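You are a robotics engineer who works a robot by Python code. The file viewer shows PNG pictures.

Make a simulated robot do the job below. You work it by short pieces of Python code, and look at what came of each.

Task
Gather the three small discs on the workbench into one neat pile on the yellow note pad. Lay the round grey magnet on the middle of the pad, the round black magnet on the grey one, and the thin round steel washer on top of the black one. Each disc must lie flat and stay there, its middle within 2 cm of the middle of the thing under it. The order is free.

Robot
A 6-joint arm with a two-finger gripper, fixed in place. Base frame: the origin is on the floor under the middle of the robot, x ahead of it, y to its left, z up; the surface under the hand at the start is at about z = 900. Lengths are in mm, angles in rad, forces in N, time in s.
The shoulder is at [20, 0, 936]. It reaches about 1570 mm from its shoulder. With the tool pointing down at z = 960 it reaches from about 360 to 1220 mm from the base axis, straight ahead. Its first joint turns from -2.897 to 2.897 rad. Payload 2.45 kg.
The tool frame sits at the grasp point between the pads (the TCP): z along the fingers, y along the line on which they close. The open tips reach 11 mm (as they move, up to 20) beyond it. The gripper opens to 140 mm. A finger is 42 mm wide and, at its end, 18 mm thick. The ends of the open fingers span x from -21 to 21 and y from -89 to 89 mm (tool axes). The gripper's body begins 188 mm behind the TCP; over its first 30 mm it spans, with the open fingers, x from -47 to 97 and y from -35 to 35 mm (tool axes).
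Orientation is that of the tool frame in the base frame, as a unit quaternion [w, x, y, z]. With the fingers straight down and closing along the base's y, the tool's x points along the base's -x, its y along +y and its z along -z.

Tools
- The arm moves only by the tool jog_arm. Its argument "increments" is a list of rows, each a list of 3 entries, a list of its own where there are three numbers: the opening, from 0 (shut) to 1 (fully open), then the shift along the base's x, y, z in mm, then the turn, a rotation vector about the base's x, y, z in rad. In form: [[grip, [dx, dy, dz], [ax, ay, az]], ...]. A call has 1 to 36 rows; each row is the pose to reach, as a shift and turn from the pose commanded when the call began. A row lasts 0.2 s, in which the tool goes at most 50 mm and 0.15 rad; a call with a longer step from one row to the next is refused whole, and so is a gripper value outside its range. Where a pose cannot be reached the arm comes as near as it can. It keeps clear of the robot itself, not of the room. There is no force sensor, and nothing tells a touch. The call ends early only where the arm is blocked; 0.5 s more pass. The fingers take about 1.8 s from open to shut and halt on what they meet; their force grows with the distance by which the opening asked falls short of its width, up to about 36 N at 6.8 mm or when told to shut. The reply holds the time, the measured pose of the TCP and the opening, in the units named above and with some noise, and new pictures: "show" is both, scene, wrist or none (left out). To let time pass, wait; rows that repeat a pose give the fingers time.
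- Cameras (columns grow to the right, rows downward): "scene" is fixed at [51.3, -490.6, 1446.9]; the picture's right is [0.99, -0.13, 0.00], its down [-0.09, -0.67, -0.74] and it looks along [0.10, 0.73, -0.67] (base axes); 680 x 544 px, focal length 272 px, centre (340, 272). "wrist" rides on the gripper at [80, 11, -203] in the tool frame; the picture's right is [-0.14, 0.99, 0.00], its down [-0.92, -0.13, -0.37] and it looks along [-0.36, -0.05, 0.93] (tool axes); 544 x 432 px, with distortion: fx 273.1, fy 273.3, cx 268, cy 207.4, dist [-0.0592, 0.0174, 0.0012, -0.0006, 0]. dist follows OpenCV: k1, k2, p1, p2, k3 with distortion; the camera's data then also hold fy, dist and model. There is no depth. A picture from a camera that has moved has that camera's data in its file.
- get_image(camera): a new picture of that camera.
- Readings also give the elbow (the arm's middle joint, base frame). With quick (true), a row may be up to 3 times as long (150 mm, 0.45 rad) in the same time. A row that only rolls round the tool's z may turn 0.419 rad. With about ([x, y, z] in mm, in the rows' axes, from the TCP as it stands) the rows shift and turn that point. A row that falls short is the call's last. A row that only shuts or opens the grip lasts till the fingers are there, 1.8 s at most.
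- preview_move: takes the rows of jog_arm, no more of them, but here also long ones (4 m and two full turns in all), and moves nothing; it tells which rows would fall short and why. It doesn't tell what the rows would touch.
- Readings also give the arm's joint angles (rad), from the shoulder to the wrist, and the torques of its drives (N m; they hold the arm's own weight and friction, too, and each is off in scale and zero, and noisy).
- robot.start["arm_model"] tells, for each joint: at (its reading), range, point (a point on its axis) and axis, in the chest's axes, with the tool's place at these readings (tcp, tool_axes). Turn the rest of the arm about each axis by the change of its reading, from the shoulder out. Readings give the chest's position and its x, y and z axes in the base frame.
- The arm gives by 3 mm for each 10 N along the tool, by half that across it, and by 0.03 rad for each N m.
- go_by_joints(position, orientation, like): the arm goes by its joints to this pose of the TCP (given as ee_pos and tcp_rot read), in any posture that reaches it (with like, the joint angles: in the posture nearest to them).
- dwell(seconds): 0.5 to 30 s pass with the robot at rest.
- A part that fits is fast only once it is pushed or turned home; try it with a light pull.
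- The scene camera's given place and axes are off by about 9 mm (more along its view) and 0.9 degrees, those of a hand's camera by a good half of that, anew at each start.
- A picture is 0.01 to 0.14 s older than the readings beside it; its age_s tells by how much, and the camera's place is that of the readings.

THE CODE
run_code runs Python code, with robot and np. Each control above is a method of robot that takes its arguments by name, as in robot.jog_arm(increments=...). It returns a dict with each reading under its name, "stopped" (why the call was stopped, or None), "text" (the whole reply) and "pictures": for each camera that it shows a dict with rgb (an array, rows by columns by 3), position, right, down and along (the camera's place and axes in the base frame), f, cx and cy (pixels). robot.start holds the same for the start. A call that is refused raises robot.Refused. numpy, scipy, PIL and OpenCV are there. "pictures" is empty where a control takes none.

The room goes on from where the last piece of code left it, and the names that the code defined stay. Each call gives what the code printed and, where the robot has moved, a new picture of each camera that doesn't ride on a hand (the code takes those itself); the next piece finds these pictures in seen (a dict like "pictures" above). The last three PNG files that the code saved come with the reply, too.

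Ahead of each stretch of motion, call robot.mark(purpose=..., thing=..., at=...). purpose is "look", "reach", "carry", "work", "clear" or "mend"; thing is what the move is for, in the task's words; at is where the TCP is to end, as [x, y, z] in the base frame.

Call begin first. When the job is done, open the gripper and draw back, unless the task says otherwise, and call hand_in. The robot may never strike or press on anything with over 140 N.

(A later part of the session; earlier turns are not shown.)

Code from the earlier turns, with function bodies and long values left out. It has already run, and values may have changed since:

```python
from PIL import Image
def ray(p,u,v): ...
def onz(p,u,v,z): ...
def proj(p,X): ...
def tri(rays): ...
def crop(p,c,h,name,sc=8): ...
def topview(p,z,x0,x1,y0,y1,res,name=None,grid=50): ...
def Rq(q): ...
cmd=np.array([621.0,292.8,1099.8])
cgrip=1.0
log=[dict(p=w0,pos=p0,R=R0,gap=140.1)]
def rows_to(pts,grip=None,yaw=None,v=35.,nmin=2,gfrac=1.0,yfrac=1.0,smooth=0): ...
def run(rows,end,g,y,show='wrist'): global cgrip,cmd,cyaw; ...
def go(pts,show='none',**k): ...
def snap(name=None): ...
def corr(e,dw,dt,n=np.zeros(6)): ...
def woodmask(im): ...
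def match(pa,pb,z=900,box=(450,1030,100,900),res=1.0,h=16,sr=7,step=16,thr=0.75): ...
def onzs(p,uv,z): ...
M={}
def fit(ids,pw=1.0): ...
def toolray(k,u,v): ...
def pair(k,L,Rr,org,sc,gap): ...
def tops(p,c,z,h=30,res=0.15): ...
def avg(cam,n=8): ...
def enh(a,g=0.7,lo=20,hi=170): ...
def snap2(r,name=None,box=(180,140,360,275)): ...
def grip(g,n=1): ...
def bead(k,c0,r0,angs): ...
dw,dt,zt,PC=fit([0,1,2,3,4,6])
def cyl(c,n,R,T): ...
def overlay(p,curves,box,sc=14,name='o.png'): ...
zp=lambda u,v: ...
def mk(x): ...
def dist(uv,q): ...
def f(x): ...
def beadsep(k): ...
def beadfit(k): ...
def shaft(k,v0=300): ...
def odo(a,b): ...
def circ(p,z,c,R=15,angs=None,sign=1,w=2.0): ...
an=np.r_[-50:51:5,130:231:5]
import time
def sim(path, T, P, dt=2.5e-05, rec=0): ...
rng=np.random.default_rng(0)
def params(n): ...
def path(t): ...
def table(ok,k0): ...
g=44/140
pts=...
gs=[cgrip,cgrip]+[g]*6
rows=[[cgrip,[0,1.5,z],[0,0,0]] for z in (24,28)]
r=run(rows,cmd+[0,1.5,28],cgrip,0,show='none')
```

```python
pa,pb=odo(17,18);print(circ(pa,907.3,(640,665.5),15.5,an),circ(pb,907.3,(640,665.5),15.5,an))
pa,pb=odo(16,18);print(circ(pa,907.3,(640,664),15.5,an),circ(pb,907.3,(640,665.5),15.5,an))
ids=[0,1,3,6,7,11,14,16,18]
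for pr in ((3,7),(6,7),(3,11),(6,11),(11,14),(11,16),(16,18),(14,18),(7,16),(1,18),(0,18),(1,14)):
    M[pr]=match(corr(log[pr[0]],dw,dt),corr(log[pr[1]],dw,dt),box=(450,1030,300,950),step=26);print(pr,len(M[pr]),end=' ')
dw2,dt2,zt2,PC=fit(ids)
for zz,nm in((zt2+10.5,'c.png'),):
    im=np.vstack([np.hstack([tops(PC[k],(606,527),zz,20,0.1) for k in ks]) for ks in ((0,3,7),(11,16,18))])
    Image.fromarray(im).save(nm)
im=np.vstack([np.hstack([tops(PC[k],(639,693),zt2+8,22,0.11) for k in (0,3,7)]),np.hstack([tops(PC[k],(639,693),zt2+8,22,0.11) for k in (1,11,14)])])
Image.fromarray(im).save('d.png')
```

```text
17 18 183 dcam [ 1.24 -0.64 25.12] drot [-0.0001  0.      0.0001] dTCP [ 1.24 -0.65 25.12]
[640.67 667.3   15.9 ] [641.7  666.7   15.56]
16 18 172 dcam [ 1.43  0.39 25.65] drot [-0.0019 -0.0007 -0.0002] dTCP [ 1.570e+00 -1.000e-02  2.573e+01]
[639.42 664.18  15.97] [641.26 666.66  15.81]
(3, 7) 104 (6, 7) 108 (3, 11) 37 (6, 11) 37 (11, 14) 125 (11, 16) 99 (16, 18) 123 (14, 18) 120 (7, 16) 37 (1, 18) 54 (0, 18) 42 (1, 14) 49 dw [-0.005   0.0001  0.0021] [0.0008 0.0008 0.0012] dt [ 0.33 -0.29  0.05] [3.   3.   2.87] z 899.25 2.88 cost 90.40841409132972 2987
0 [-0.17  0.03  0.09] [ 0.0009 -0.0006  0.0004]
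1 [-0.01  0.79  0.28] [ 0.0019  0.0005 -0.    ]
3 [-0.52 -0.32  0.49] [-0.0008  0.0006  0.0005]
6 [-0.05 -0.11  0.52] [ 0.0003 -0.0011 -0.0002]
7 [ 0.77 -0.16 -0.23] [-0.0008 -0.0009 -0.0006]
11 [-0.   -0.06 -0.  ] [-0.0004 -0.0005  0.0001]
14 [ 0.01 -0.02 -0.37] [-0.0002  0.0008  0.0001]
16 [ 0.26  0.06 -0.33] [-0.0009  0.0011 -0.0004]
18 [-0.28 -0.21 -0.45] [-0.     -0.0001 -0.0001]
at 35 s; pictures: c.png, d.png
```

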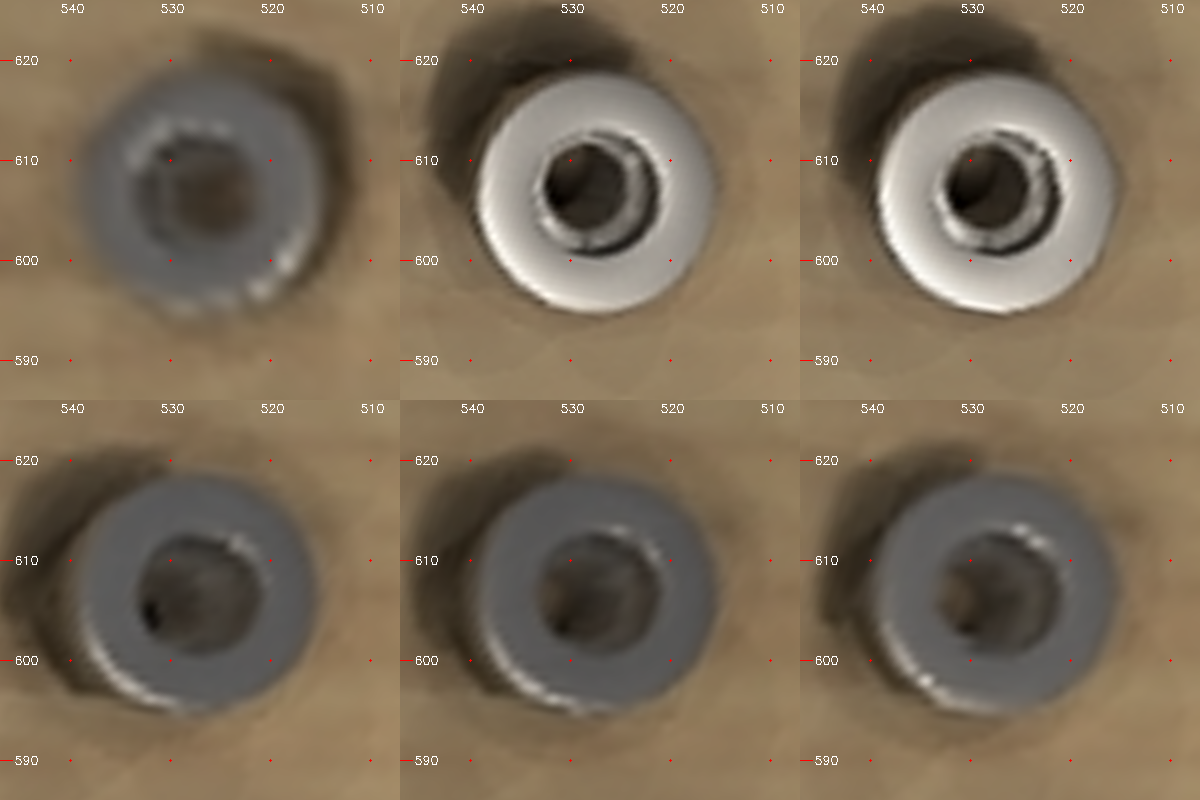

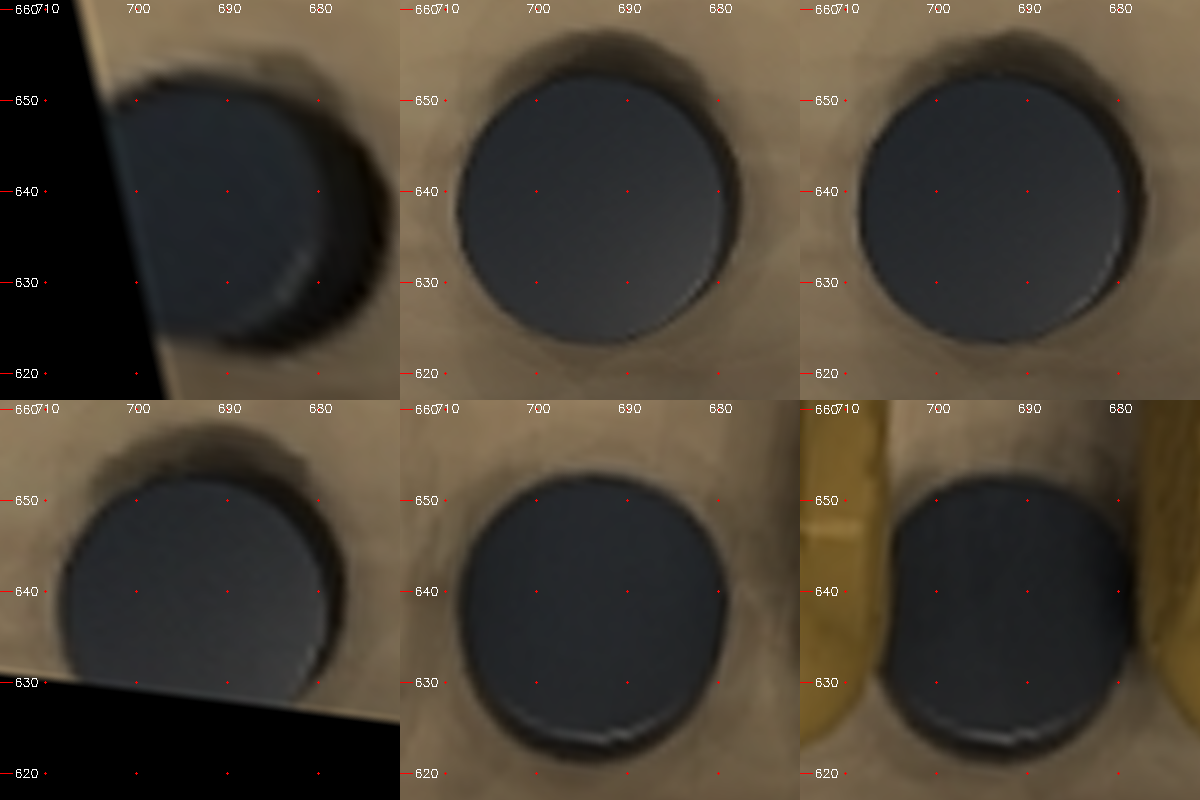

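```python
def params2(n):
    r=rng.uniform(8.5,12.5,n)
    return dict(muf=rng.uniform(0.8,2.0,n),mut=rng.uniform(0.17,0.5,n),m=rng.uniform(0.028,0.045,n),r=r,hc=r.copy(),c=rng.uniform(0.7,2,n),ct=rng.uniform(0.7,2,n),Mh=rng.uniform(3,10,n),zeta=rng.uniform(0.7,2.0,n),y0=rng.normal(0,0.05,n))
n=1000;P=params2(n);r_=P['r']
P['Z0']=np.full(n,5.9);lat=r_-np.sqrt(r_**2-(r_+5.9-8.1)**2);g4=30-2*lat
off=rng.normal(0,0.7,n);t0=time.time()
res=sim(lambda t:(off,-0.3,np.minimum(g4+15,g4+78*max(0,t-0.02))),0.55,P,dt=1.1e-5)
up=np.abs(np.abs(res[2])-90)<40;print(time.time()-t0,'accident: upright',up.mean())
P2={k:v for k,v in P.items() if k!='Z0'}
err=rng.normal(0,1.3,n)
tt=np.arange(0,7)*0.2;yy=np.array([711.8,707.4,703,697.5,691.5,685.5,681])-695.8;zz=np.array([929.4,924.3,919.3,919.5,920,920.6,921.3])-919.8
res2=sim(lambda t:(np.interp(t,tt,yy)+err,np.interp(t,tt,zz),35.),1.4,P2,dt=1.1e-5)
drag=(np.abs(res2[2])<12)&(res2[0]<-22);print(time.time()-t0,'drag',drag.mean(),'flip',(res2[2]>30).mean())
for k in('muf','mut','r','c','ct','zeta'):
    q=np.quantile(P[k],[0,.25,.5,.75,1]);print(k,q.round(2),[ (up[(P[k]>=a)&(P[k]<=b)].mean().round(2).item(),drag[(P[k]>=a)&(P[k]<=b)].mean().round(2).item()) for a,b in zip(q[:-1],q[1:])])
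```

```text
20.762091398239136 accident: upright 0.438
73.98388862609863 drag 0.001 flip 0.846
muf [0.8  1.07 1.39 1.68 2.  ] [(0.2, 0.0), (0.45, 0.0), (0.5, 0.0), (0.61, 0.0)]
mut [0.17 0.25 0.34 0.42 0.5 ] [(0.5, 0.0), (0.4, 0.0), (0.44, 0.0), (0.42, 0.0)]
r [ 8.51  9.56 10.65 11.59 12.5 ] [(0.26, 0.0), (0.39, 0.0), (0.52, 0.0), (0.58, 0.0)]
c [0.7  1.04 1.35 1.67 2.  ] [(0.52, 0.0), (0.5, 0.0), (0.38, 0.0), (0.36, 0.0)]
ct [0.7  1.03 1.33 1.67 2.  ] [(0.44, 0.0), (0.45, 0.0), (0.41, 0.0), (0.44, 0.0)]
zeta [0.7  1.01 1.31 1.65 2.  ] [(0.5, 0.0), (0.54, 0.0), (0.41, 0.0), (0.3, 0.0)]
at 35 s; pictures: none, as the robot has not moved
```

```python
def sim2(path,T,P,dt=1.5e-5):
    n=len(P['muf']);m=P['m']*1e-3;Rd=P.get('R',14.9);H=P.get('H',4.05);I=m*(Rd**2/4+H*H/3);rho=P['rho']
    # tip outline (outward, up) of the circle centres: face, bevel top, bevel foot, heel
    V=[(rho,np.full(n,45.)),(rho,P['h1']),(P['L'],rho),(P['L']+P['flat'],rho)]
    y=P['y0'].copy();z=np.full(n,H);a=np.zeros(n);vy=np.zeros(n);vz=np.zeros(n);w=np.zeros(n)
    Y,Z,G=[np.array(q,float)+np.zeros(n) for q in path(0.)];VY=np.zeros(n);VZ=np.zeros(n)
    if 'Z0' in P: Z=P['Z0'].copy()
    Mh=P['Mh']*1e-3;kn=50.;dn=1.2*np.sqrt(kn*m*0.4);ky=2.5;dy=2*np.sqrt(ky*Mh*0.5);dz=2*P['zeta']*np.sqrt(3.3*Mh)
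    SG=np.array([-1.,1.])[:,None];amax=np.zeros(n)
    VO=np.array([v[0]+np.zeros(n) for v in V]);VU=np.array([v[1]+np.zeros(n) for v in V])
    TO=VO[1:]-VO[:-1];TU=VU[1:]-VU[:-1];TL=np.hypot(TO,TU)+1e-9;TO=TO/TL;TU=TU/TL
    CX=np.array([-Rd,Rd,-Rd,Rd])[:,None];CZ=np.array([-H,-H,H,H])[:,None]
    for i in range(int(T/dt)):
        if i%50==0:
            Yc,Zc,Gc=path(i*dt);vG=(path((i+50)*dt)[2]-Gc)/(50*dt)+np.zeros(n);G=Gc+np.zeros(n);amax=np.maximum(amax,abs(a))
        G=G+vG*dt;c,s=np.cos(a),np.sin(a)
        RY=c*CX-s*CZ;RZ=s*CX+c*CZ;pen=-(z+RZ)
        N=np.maximum(0,kn*pen-dn*(vz+w*RY))*(pen>0);lim=P['mut']*N
        f=np.clip(-(vy-w*RZ)/P['ct'],-lim,lim);Fy=f.sum(0);Fz=N.sum(0)-m*9810;Tq=(RY*N-RZ*f).sum(0)
        face=Y+SG*G/2
        by=face[:,None]+SG[:,None]*VO[None,1:];bz=(Z+VU[1:])[None]
        ly=c*(by-y)+s*(bz-z);lz=-s*(by-y)+c*(bz-z)
        qy=np.clip(ly,-Rd,Rd);qz=np.clip(lz,-H,H);d=np.hypot(ly-qy,lz-qz)+1e-9
        ny=(c*(qy-ly)-s*(qz-lz))/d;nz=(s*(qy-ly)+c*(qz-lz))/d;ry=c*qy-s*qz;rz=s*qy+c*qz;pe=rho-d
        # upper corners of the disc against the straight parts
        ry2=np.where(SG<0,np.where(a>1.5,RY[3],RY[2]),np.where(a<-1.5,RY[2],RY[3]))[:,None];rz2=np.where(SG<0,np.where(a>1.5,RZ[3],RZ[2]),np.where(a<-1.5,RZ[2],RZ[3]))[:,None]
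        po=SG[:,None]*(y+ry2-face[:,None])-VO[None,:-1];pu=z+rz2-Z-VU[None,:-1]
        t=po*TO+pu*TU;dd=po*TU-pu*TO;pe2=np.where((t>0)&(t<TL)&(dd>-1),rho-dd,-1)
        ny=np.concatenate([ny,SG[:,None]*TU[None]],1);nz=np.concatenate([nz,np.broadcast_to(-TO,pe2.shape)],1)
        ry=np.concatenate([ry,np.broadcast_to(ry2,pe2.shape)],1);rz=np.concatenate([rz,np.broadcast_to(rz2,pe2.shape)],1);pe=np.concatenate([pe,pe2],1)
        act=pe>0;na=np.maximum(1,act.sum(1,keepdims=True))
        uy=vy-w*rz-(VY+SG*vG/2)[:,None];uz=vz+w*ry-VZ
        N=np.maximum(0,kn*pe-dn*(uy*ny+uz*nz))*act/na;lim=P['muf']*N
        cc=np.where(nz<-0.98,P['c']/3,P['c'])*na
        f=np.clip(-(-uy*nz+uz*ny)/cc,-lim,lim);fy=N*ny-f*nz;fz=N*nz+f*ny
        Tq=Tq+(ry*fz-rz*fy).sum((0,1));fy=fy.sum((0,1));fz=fz.sum((0,1));Fy=Fy+fy;Fz=Fz+fz
        HY=ky*(Yc-Y)-dy*VY-fy;HZ=3.3*(Zc-Z)-dz*VZ-fz+np.maximum(0,-Z*200-VZ)*(Z<0)
        vy=vy+Fy/m*dt;vz=vz+Fz/m*dt;w=w+Tq/I*dt;y=y+vy*dt;z=z+vz*dt;a=a+w*dt
        VY=VY+HY/Mh*2*dt;VZ=VZ+HZ/Mh*dt;Y=Y+VY*dt;Z=Z+VZ*dt
    return y,z,np.degrees(a),Y,Z,np.degrees(amax)
def recess(rho,h1,L,h):
    o=np.linspace(0,13,521);a=np.array([rho,h1]);b=np.array([L,rho]);Q=np.stack([o,0*o+h],1)
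    def sd(a,b):
        t=np.clip((Q-a)@(b-a)/max(1e-9,(b-a)@(b-a)),0,1)[:,None];return np.linalg.norm(Q-a-t*(b-a),axis=1)
    d=np.minimum(sd(a,b),sd(np.array([rho,45.]),a));k=np.where(d<=rho+1e-6)[0]
    return o[k[0]] if len(k) else 99
shapes=[]
while len(shapes)<300:
    rho=rng.uniform(1,10);L=rng.uniform(rho,11);h1=rng.uniform(max(rho,8),16)
    if 0.1<recess(rho,h1,L,8.1)<1.2 and 3.2<recess(rho,h1,L,2.2)<4.2: shapes.append((rho,h1,L))
shapes=np.array(shapes);print(np.percentile(shapes,[5,25,50,75,95],axis=0).round(1))
def params3(n):
    s=shapes[rng.integers(len(shapes),size=n)]
    return dict(muf=rng.uniform(0.8,2.0,n),mut=rng.uniform(0.17,0.4,n),m=rng.uniform(0.035,0.05,n),rho=s[:,0],h1=s[:,1],L=s[:,2],flat=rng.choice([0.01,6.],n),c=rng.uniform(1.2,2.2,n),ct=rng.uniform(1.,2,n),Mh=rng.uniform(3,10,n),zeta=rng.uniform(0.7,2.0,n),y0=rng.normal(0,0.05,n))
n=400;P=params3(n);P['Z0']=np.full(n,5.9);g4=29.8-2*np.array([recess(P['rho'][i],P['h1'][i],P['L'][i],2.2) for i in range(n)])
off=rng.normal(0,0.7,n);t0=time.time()
res=sim2(lambda t:(off,-0.3,np.minimum(g4+15,g4+78*max(0,t-0.02))),0.5,P)
up=np.abs(np.abs(res[2])-90)<40;print(time.time()-t0,'accident: upright',up.mean())
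P2={k:v for k,v in P.items() if k!='Z0'};err=rng.normal(0.7,1.3,n)
res2=sim2(lambda t:(np.interp(t,tt,yy)+err,np.interp(t,tt,zz),34.5),1.3,P2)
drag=(np.abs(res2[2])<12)&(res2[0]<-20);print(time.time()-t0,'drag',drag.mean(),'flip',(res2[2]>30).mean(),'both',(drag&up).mean())
for k in('muf','mut','rho','L','flat','c','zeta'):
    q=np.quantile(P[k],[0,.25,.5,.75,1]);print(k,q.round(2),[ (up[(P[k]>=a)&(P[k]<=b)].mean().round(2).item(),drag[(P[k]>=a)&(P[k]<=b)].mean().round(2).item()) for a,b in zip(q[:-1],q[1:])])
```

```text
[[ 3.1  9.5  6.6]
 [ 6.8 10.3  8.5]
 [ 8.6 11.8  9.3]
 [ 9.3 13.6  9.8]
 [ 9.8 15.5 10.3]]
13.887449979782104 accident: upright 0.21
51.499760150909424 drag 0.1275 flip 0.725 both 0.015
muf [0.81 1.12 1.43 1.74 1.99] [(0.07, 0.14), (0.2, 0.08), (0.27, 0.18), (0.3, 0.11)]
mut [0.17 0.23 0.28 0.34 0.4 ] [(0.2, 0.28), (0.2, 0.13), (0.21, 0.09), (0.23, 0.01)]
rho [1.43 6.08 8.5  9.18 9.98] [(0.0, 0.31), (0.2, 0.09), (0.25, 0.08), (0.39, 0.04)]
L [ 5.37  8.38  9.24  9.78 10.81] [(0.0, 0.32), (0.17, 0.11), (0.31, 0.04), (0.35, 0.04)]
flat [0.01 0.01 6.   6.   6.  ] [(0.19, 0.22), (0.21, 0.13), (0.23, 0.04), (0.23, 0.04)]
c [1.21 1.47 1.71 1.96 2.2 ] [(0.22, 0.19), (0.25, 0.13), (0.21, 0.13), (0.16, 0.06)]
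zeta [0.71 1.04 1.36 1.66 1.99] [(0.27, 0.14), (0.28, 0.15), (0.19, 0.11), (0.1, 0.11)]
at 35 s; pictures: none, as the robot has not moved
```

```python
def params4(n):
    wgt=np.where(shapes[:,2]<8.3,2.5,1.);s=shapes[rng.choice(len(shapes),size=n,p=wgt/wgt.sum())]
    P=params3(n);P.update(rho=s[:,0],h1=s[:,1],L=s[:,2],muf=rng.uniform(1.0,2.0,n),mut=rng.uniform(0.15,0.33,n),c=rng.uniform(1.1,1.6,n));return P
n=2400;P=params4(n)
ov=rng.uniform(4,12,n);sl=rng.uniform(0.6,3.0,n);spd=rng.choice([12.,25.],n)*1.0
G0=34.;Y0=-14.9+ov+G0/2
def path(t):
    d=spd*t-0.6
    dz=np.minimum(d,8.6)
    yy=np.minimum(np.where(d<8.6,d*sl,8.6*sl+(d-8.6)*np.maximum(sl,1.5)),ov+15)
    return Y0-yy,8.1-dz,G0
t0=time.time();res=sim2(path,1.35,P,dt=1.6e-5);print(time.time()-t0)
ang=res[2];ok=(ang>30)&(ang<150)
for nm,k0 in(('L<8',P['L']<8),('L>8',P['L']>=8)):
  for v in(12,25):
    print(nm,v,'cols slope .6-1,1-1.5,1.5-2.2,2.2-3')
    for a in(4,5.5,7,8.5,10):
        print(a,[round(ok[k0&(spd==v)&(ov>a)&(ov<a+1.5)&(sl>c)&(sl<d)].mean(),2).item() for c,d in((.6,1),(1,1.5),(1.5,2.2),(2.2,3))])
```

```text
163.88766407966614
L<8 12 cols slope .6-1,1-1.5,1.5-2.2,2.2-3
4 [0.0, 0.08, 0.0, 0.0]
5.5 [0.26, 0.39, 0.1, 0.04]
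7 [0.7, 0.67, 0.41, 0.29]
8.5 [0.55, 0.53, 0.7, 0.67]
10 [0.77, 1.0, 0.76, 0.36]
L<8 25 cols slope .6-1,1-1.5,1.5-2.2,2.2-3
4 [0.0, 0.0, 0.0, 0.0]
5.5 [0.5, 0.15, 0.12, 0.0]
7 [0.73, 0.74, 0.64, 0.23]
8.5 [0.82, 0.75, 0.64, 0.6]
10 [0.4, 0.57, 0.43, 0.4]
L>8 12 cols slope .6-1,1-1.5,1.5-2.2,2.2-3
4 [0.0, 0.0, 0.0, 0.0]
5.5 [0.33, 0.15, 0.0, 0.0]
7 [0.94, 0.77, 0.3, 0.15]
8.5 [1.0, 0.97, 0.88, 0.61]
10 [0.96, 0.96, 0.92, 0.79]
L>8 25 cols slope .6-1,1-1.5,1.5-2.2,2.2-3
4 [0.0, 0.0, 0.0, 0.0]
5.5 [0.48, 0.06, 0.0, 0.0]
7 [0.9, 0.73, 0.17, 0.07]
8.5 [1.0, 0.97, 0.85, 0.34]
10 [0.96, 0.96, 0.92, 0.84]
at 35 s; pictures: none, as the robot has not moved
```

```python
p=corr(log[18],dw,dt);c=circ(p,907.3,(641,666.5),15.5,an);print(c)
yd=c[1]+(cmd[1]-(p['position'][1]-14.0));print('disc y in command terms',yd)
robot.mark(purpose='mend',thing='round black magnet',at=[638,round(yd-14,1),921.3])
g=34/140
pts=[(4,942),(9,937),(10.8,932),(10.8,929.3),(6.3,924.3),(1.8,919.3),(-3.5,919.5),(-8.5,920),(-12.5,920.7),(-14,921.3)]
rows=[[g,[0.,float(yd+y-cmd[1]),float(z-cmd[2])],[0,0,0]] for y,z in pts]
r=run(rows,[638,yd-14,921.3],g,0,show='none')
w19=snap2(r,'w')
topview(corr(log[-1],dw,dt),914,590,700,600,710,0.12,'t.png',grid=10);
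```

```text
[641.56 666.69  15.8 ]
disc y in command terms 668.7918944313152
cmd [638.  654.8 921.3] stopped None
{'t': 37.0, 'ee_pos': [637.2, 653.5, 919.8], 'tcp_rot': [0.001, 0.0, 1.0, 0.0], 'finger_gap': 33.5, 'joint torques': [-0.33, -66.5, -0.48, -21.79, -0.12, 0.28, 0.01]}
pos sd [0. 0. 0.] [0. 0. 0.]
log 19 cam [ 556.4  666.  1124.1]
at 37 s; pictures: scene, w.png, wz.png, t.png
```

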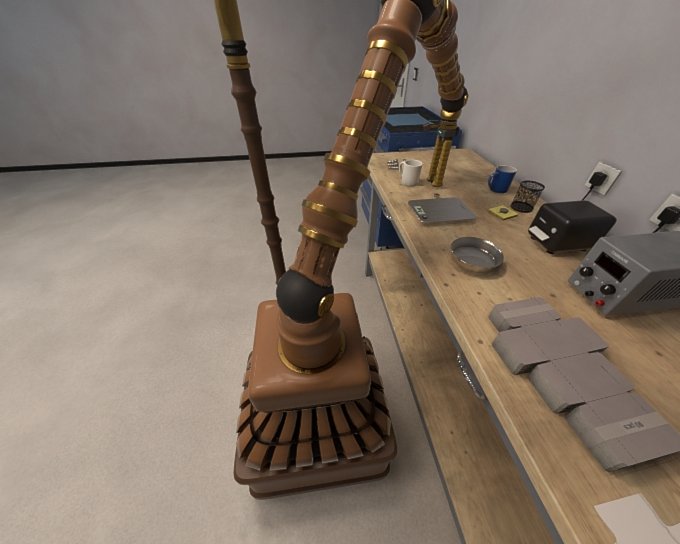

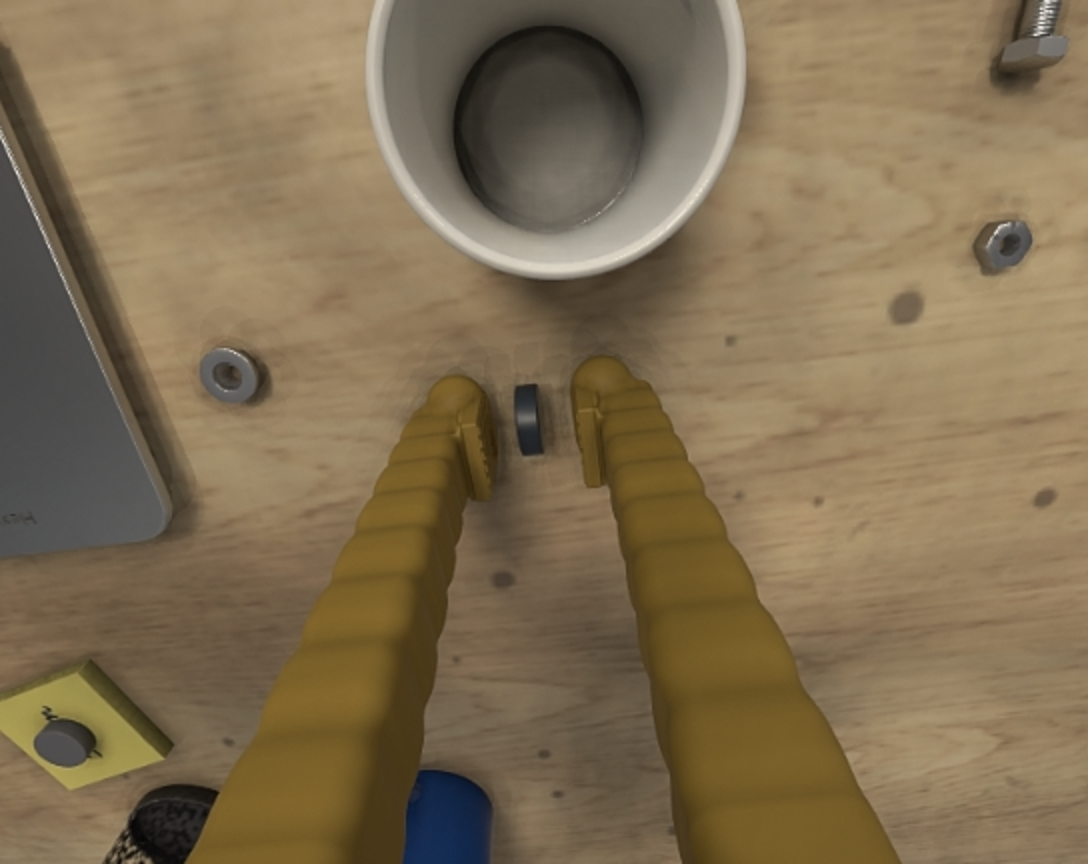

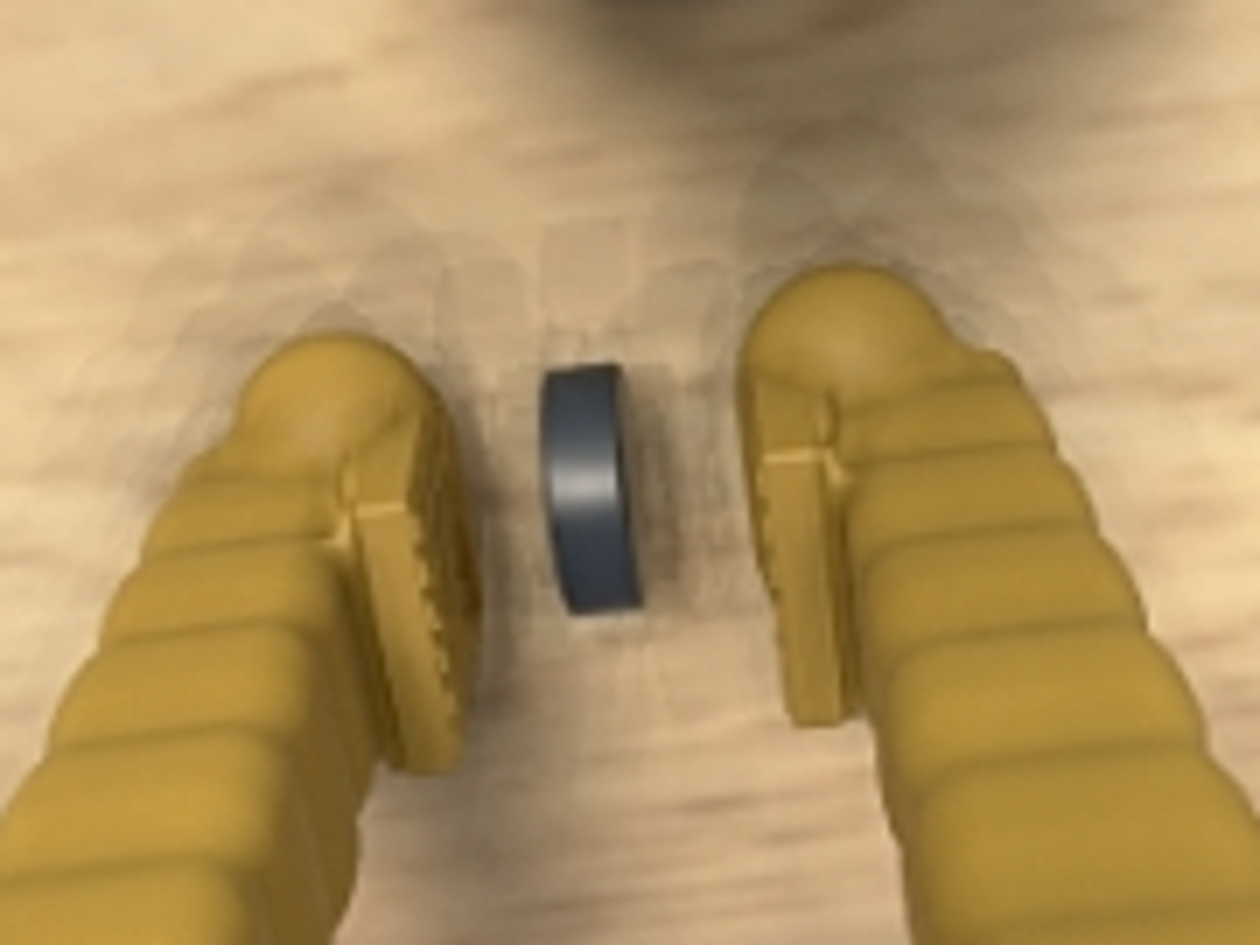

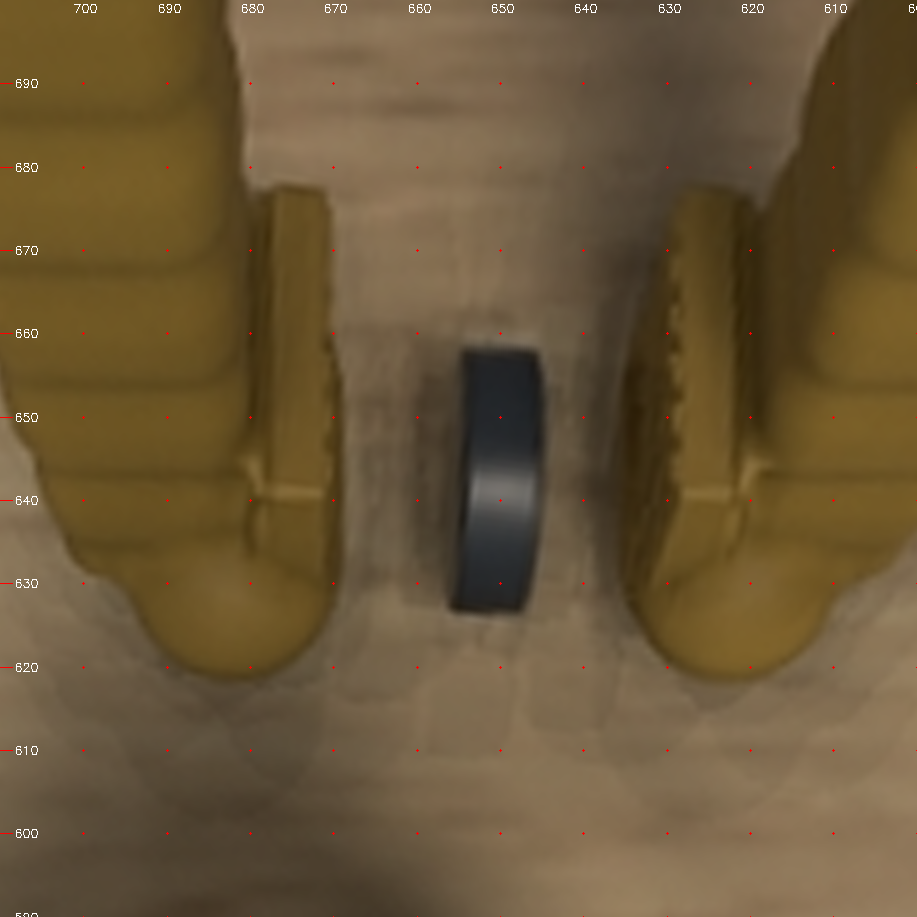

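```python
robot.mark(purpose='reach',thing='round black magnet',at=[638.5,654,924.5])
g=cgrip;d=[0.5,-0.8,3.4]
r=run([[g,d,[0,0,0]],[g,d,[0,0,0]],[0.03,d,[0,0,0]]],cmd+d,0.03,0,show='none')
w20=snap2(r,'w')
print(log[-1]['gap'])
```

```text
cmd [638.5 654.  924.7] stopped None
{'t': 38.8, 'ee_pos': [639.8, 653.3, 924.2], 'tcp_rot': [0.001, 0.0, 1.0, 0.0], 'finger_gap': 8.9, 'joint torques': [0.37, -64.34, -0.95, -22.32, -0.14, 0.19, -0.06]}
pos sd [0. 0. 0.] [0. 0. 0.]
log 20 cam [ 558.3  664.7 1128. ]
8.9
at 39 s; pictures: scene, w.png, wz.png
```

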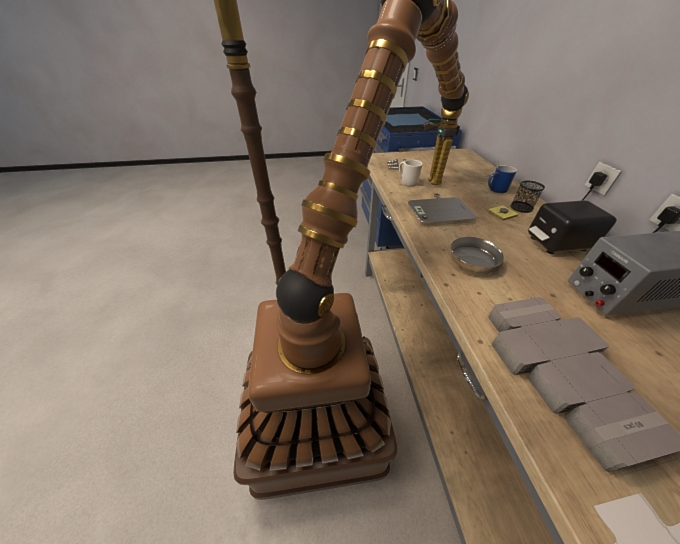

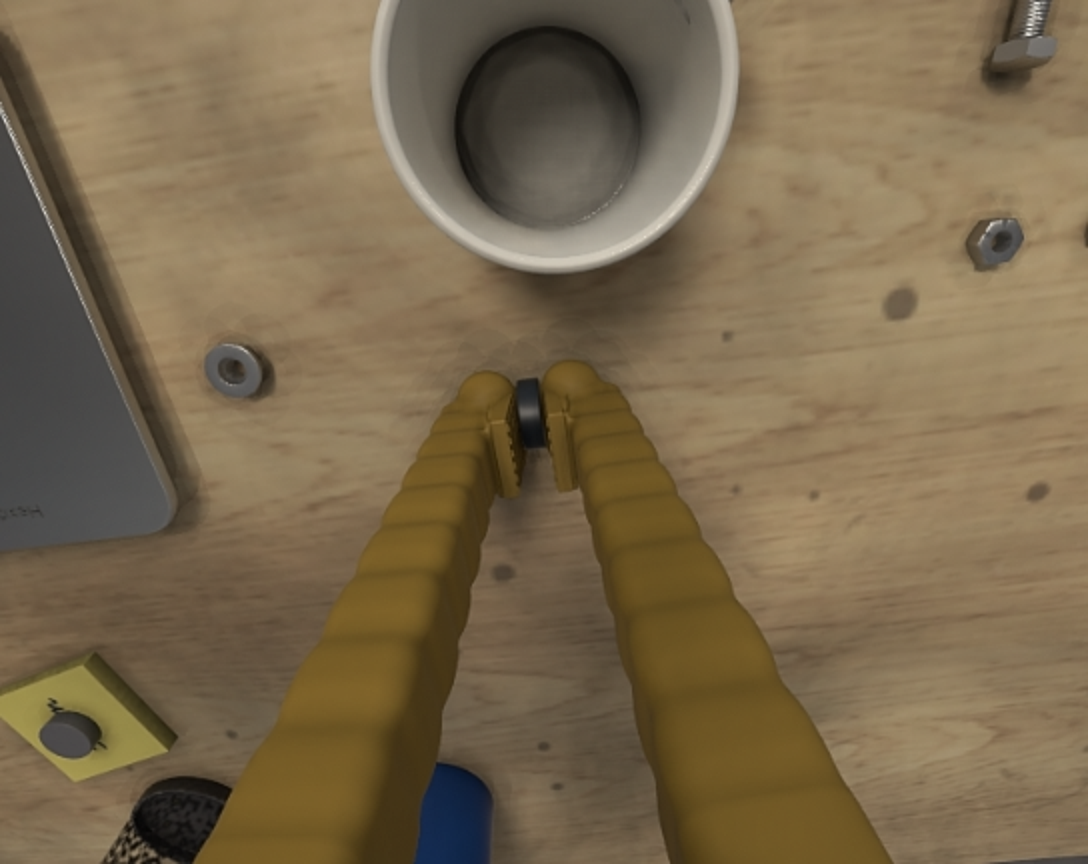

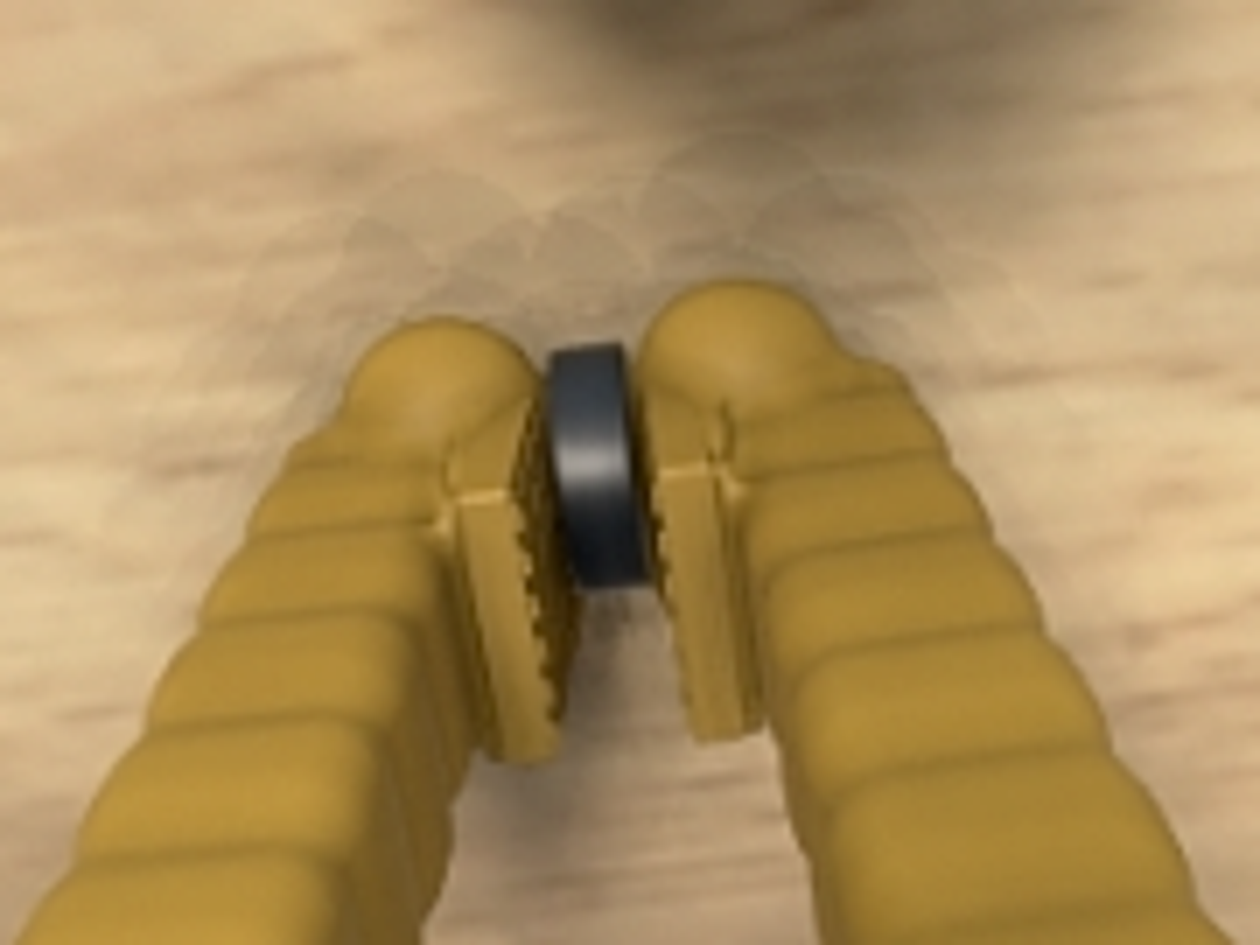

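```python
robot.mark(purpose='carry',thing='round black magnet',at=[802,345,942.2])
r=go([[640,654,980],[802,345.2,985],[802,345.2,947.5]],smooth=30,v=34)
w21=snap2(r,'w')
topview(corr(log[-1],dw,dt),917.4,750,860,295,405,0.12,'t.png',grid=10);
```

```text
cmd [802.  345.2 947.5] stopped None
{'t': 42.6, 'ee_pos': [802.0, 343.5, 947.8], 'tcp_rot': [0.001, 0.0, 1.0, 0.0], 'finger_gap': 8.9, 'joint torques': [0.39, -60.93, 0.48, -22.38, -0.15, 0.2, -0.08]}
pos sd [0. 0. 0.] [0. 0. 0.]
log 21 cam [ 720.6  356.4 1150. ]
at 43 s; pictures: scene, w.png, wz.png, t.png
```

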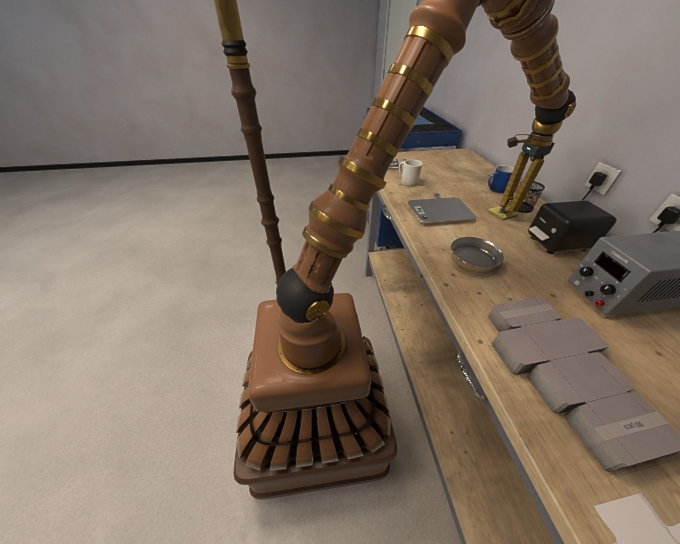

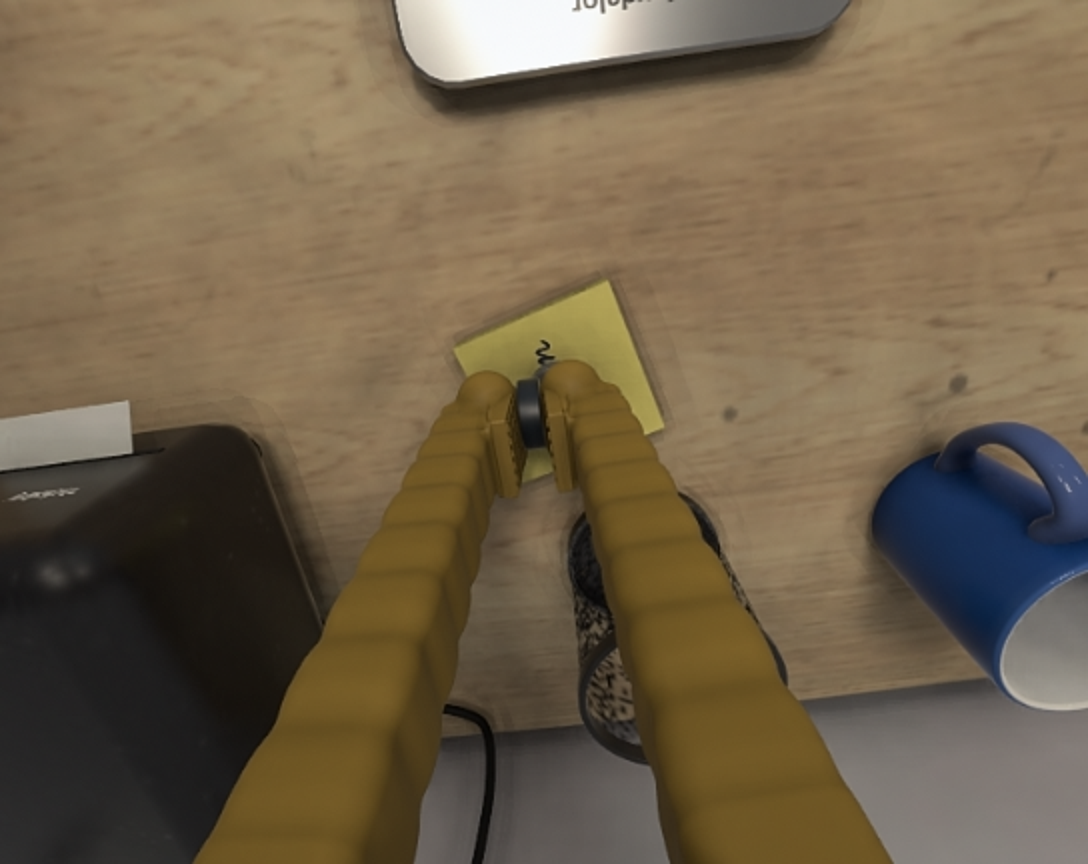

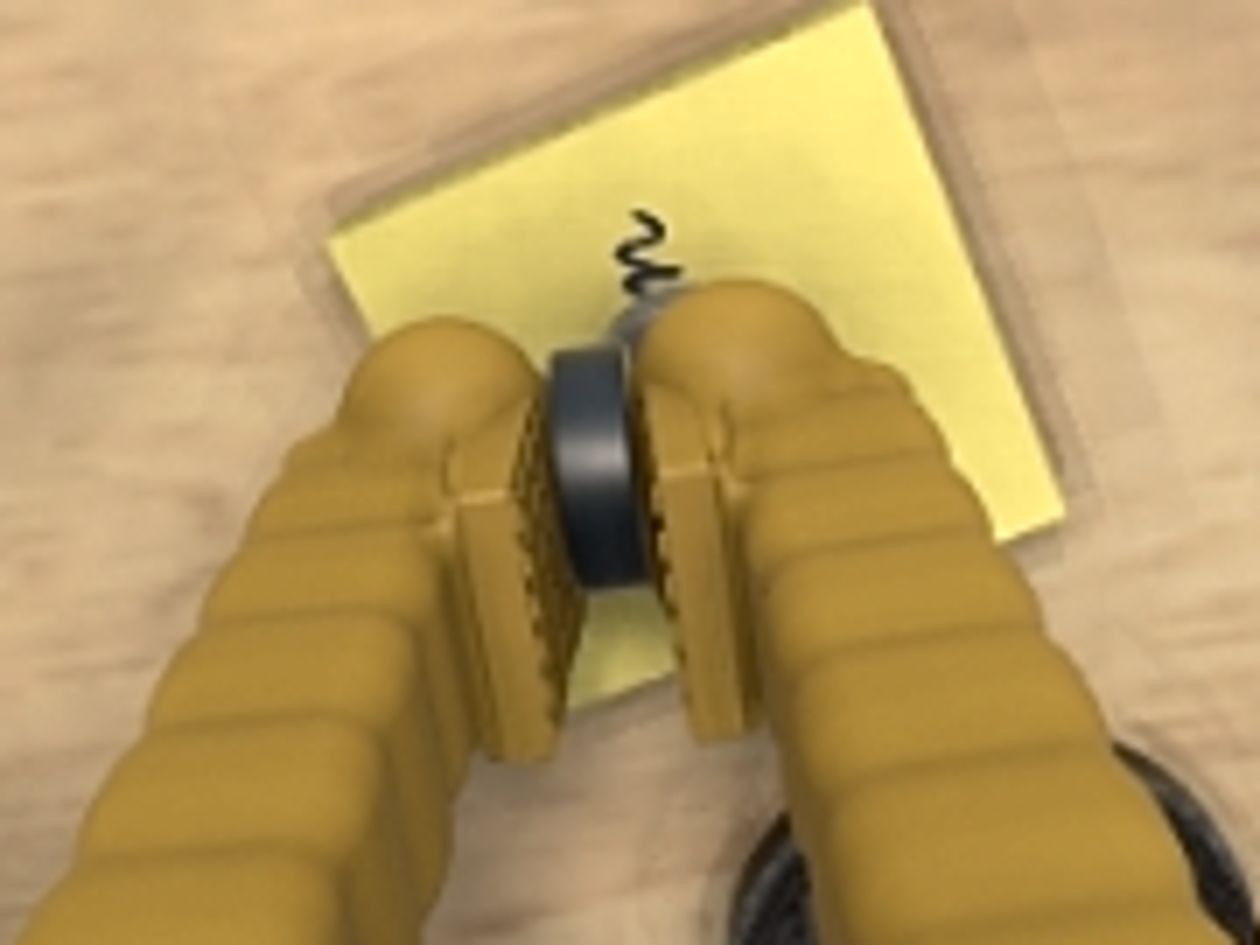

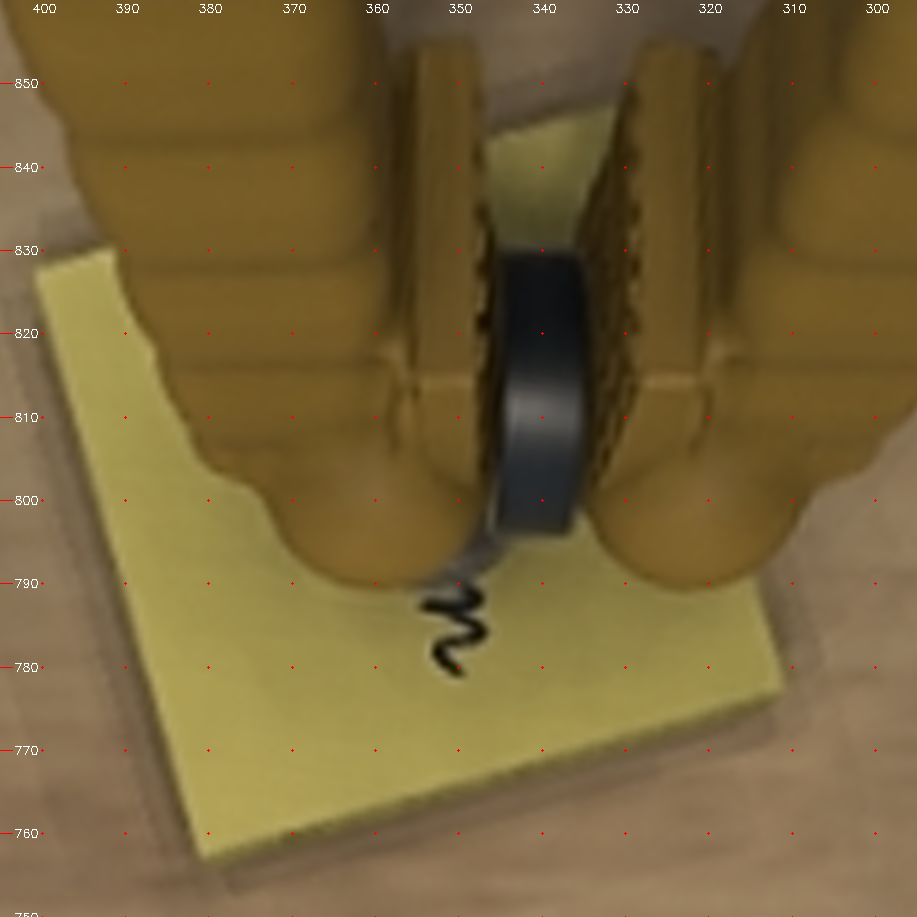

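```python
for pr in ((19,20),(16,19),(18,20),(16,20),(8,21),(9,21),(10,21),(8,9),(9,10),(0,21),(0,8),(0,10),(1,21),(1,10),(7,21),(3,10),(2,10),(2,21),(7,20)):
    M[pr]=match(corr(log[pr[0]],dw,dt),corr(log[pr[1]],dw,dt),box=(450,1030,100,950),step=28);print(pr,len(M[pr]),end=' ')
ids=[0,1,2,3,7,8,9,10,16,18,19,20,21]
dw2,dt2,zt2,PC=fit(ids)
for k in ids[2:]: print(k,PC[k]['position'].round(2),log[k].get('cmd'))
im=np.hstack([tops(PC[k],(805,354),zt2+10,55,0.25) for k in (9,10,21)])
im2=np.hstack([tops(PC[k],(805,344),zt2+10,55,0.25) for k in (0,2,8)])
Image.fromarray(np.vstack([im2,im])).save('c.png')
```

```text
(19, 20) 108 (16, 19) 98 (18, 20) 106 (16, 20) 97 (8, 21) 62 (9, 21) 62 (10, 21) 61 (8, 9) 53 (9, 10) 60 (0, 21) 35 (0, 8) 31 (0, 10) 35 (1, 21) 23 (1, 10) 22 (7, 21) 18 (3, 10) 14 (2, 10) 18 (2, 21) 18 (7, 20) 45 dw [-0.0052  0.0002  0.0006] [0.0008 0.0006 0.0008] dt [ 0.21 -0.47  0.22] [2.99 3.   2.87] z 899.21 2.87 cost 158.26787999950503 4185
0 [0.05 0.22 0.09] [ 0.0008 -0.0009  0.0002]
1 [-0.07  0.88  0.18] [ 0.002   0.0003 -0.    ]
2 [-0.23 -0.21  0.2 ] [0.     0.0002 0.001 ]
3 [-0.6  -0.33  0.41] [-0.0006  0.0004  0.0005]
7 [ 0.68 -0.14 -0.31] [-0.0006 -0.0011 -0.0006]
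8 [-0.71  0.17 -0.24] [0.0001 0.0014 0.0004]
9 [ 0.36 -0.17 -0.9 ] [-0.0006 -0.0001  0.0002]
10 [0.38 0.09 0.24] [ 0.0006 -0.001  -0.0004]
16 [ 0.19 -0.09 -0.56] [-0.0007  0.0007 -0.0005]
18 [-0.36 -0.42 -0.67] [ 0.0003 -0.0004 -0.0002]
19 [ 0.58 -0.35  0.22] [-0.0009  0.0004 -0.0001]
20 [-0.33  0.8   0.75] [-0.0002 -0.0002  0.0006]
21 [ 0.06 -0.44  0.59] [-0.0003  0.0001 -0.0011]
2 [ 706.76  600.02 1123.58] [788. 587. 920.]
3 [ 660.99  635.7  1123.59] [743.5 623.5 919.5]
7 [ 659.48  620.4  1125.56] [741.5 610.  921.5]
8 [ 721.88  337.5  1135.04] [803.5 326.  931.5]
9 [ 723.56  367.36 1146.98] [804. 357. 944.]
10 [ 723.97  379.12 1151.61] [804. 368. 948.]
16 [ 556.58  678.85 1123.61] [638.  666.5 917.8]
18 [ 558.14  679.21 1149.2 ] [638.  668.  945.8]
19 [ 556.77  665.19 1124.09] [638.         654.79189443 921.3       ]
20 [ 557.77  665.03 1128.53] [638.5        653.99189443 924.7       ]
21 [ 720.45  355.49 1150.37] [802.  345.2 947.5]
at 43 s; pictures: c.png
```

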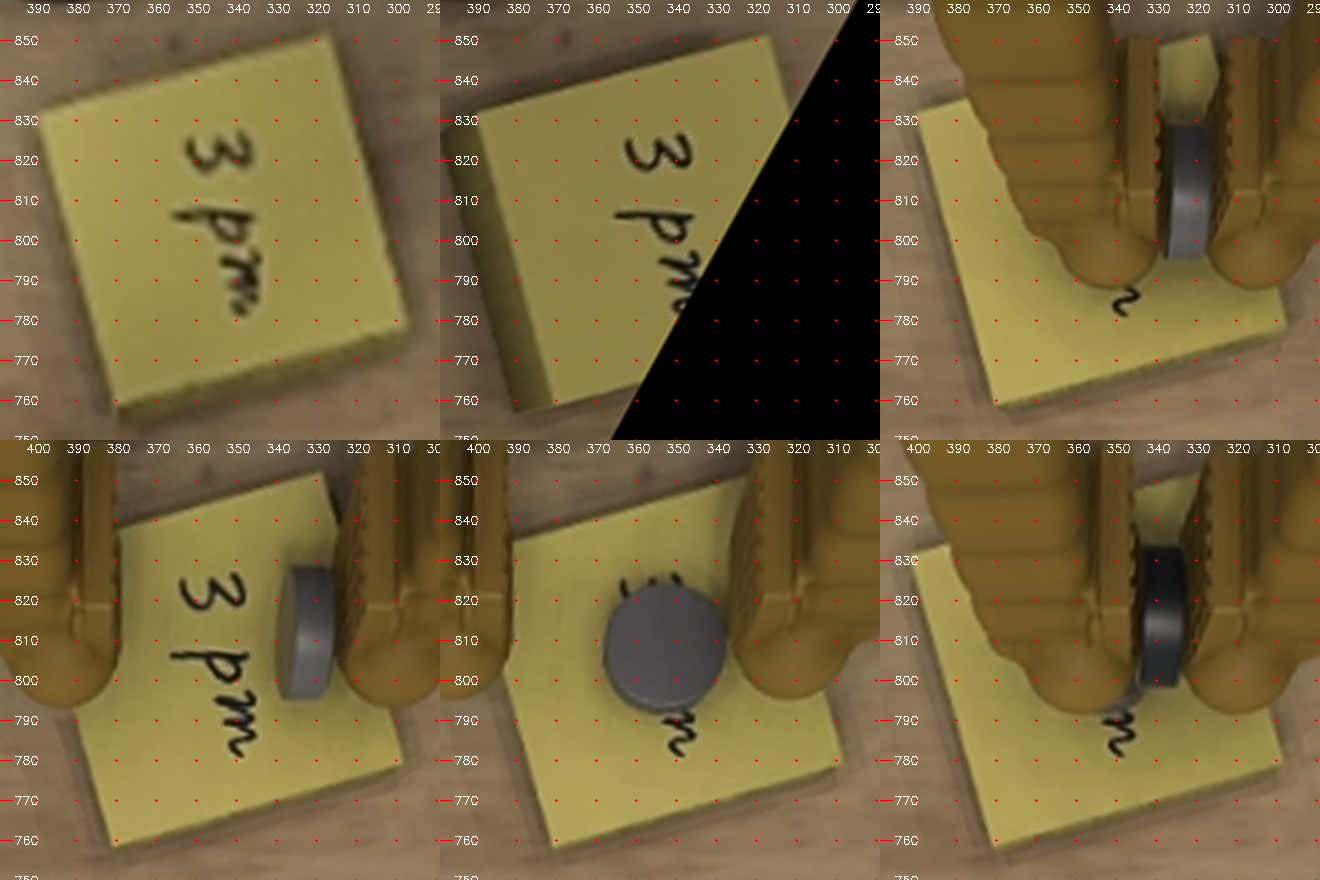

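```python
g=cgrip;d=[0,0.6,-3.9]
r=run([[g,[0,0.4,-2.4],[0,0,0]],[g,d,[0,0,0]],[g,d,[0,0,0]],[40/140,d,[0,0,0]]],cmd+d,40/140,0,show='none')
w22=snap2(r,'w')
topview(corr(log[-1],dw,dt),917.4,750,860,295,405,0.12,'t.png',grid=10);
```

```text
cmd [802.  345.8 943.6] stopped None
{'t': 44.1, 'ee_pos': [802.1, 345.9, 942.2], 'tcp_rot': [0.001, 0.0, 1.0, 0.0], 'finger_gap': 39.5, 'joint torques': [-0.8, -61.62, 0.05, -21.94, 0.18, 0.28, 0.03]}
pos sd [0. 0. 0.] [0. 0. 0.]
log 22 cam [ 720.4  355.7 1145.9]
at 44 s; pictures: scene, w.png, wz.png, t.png
```

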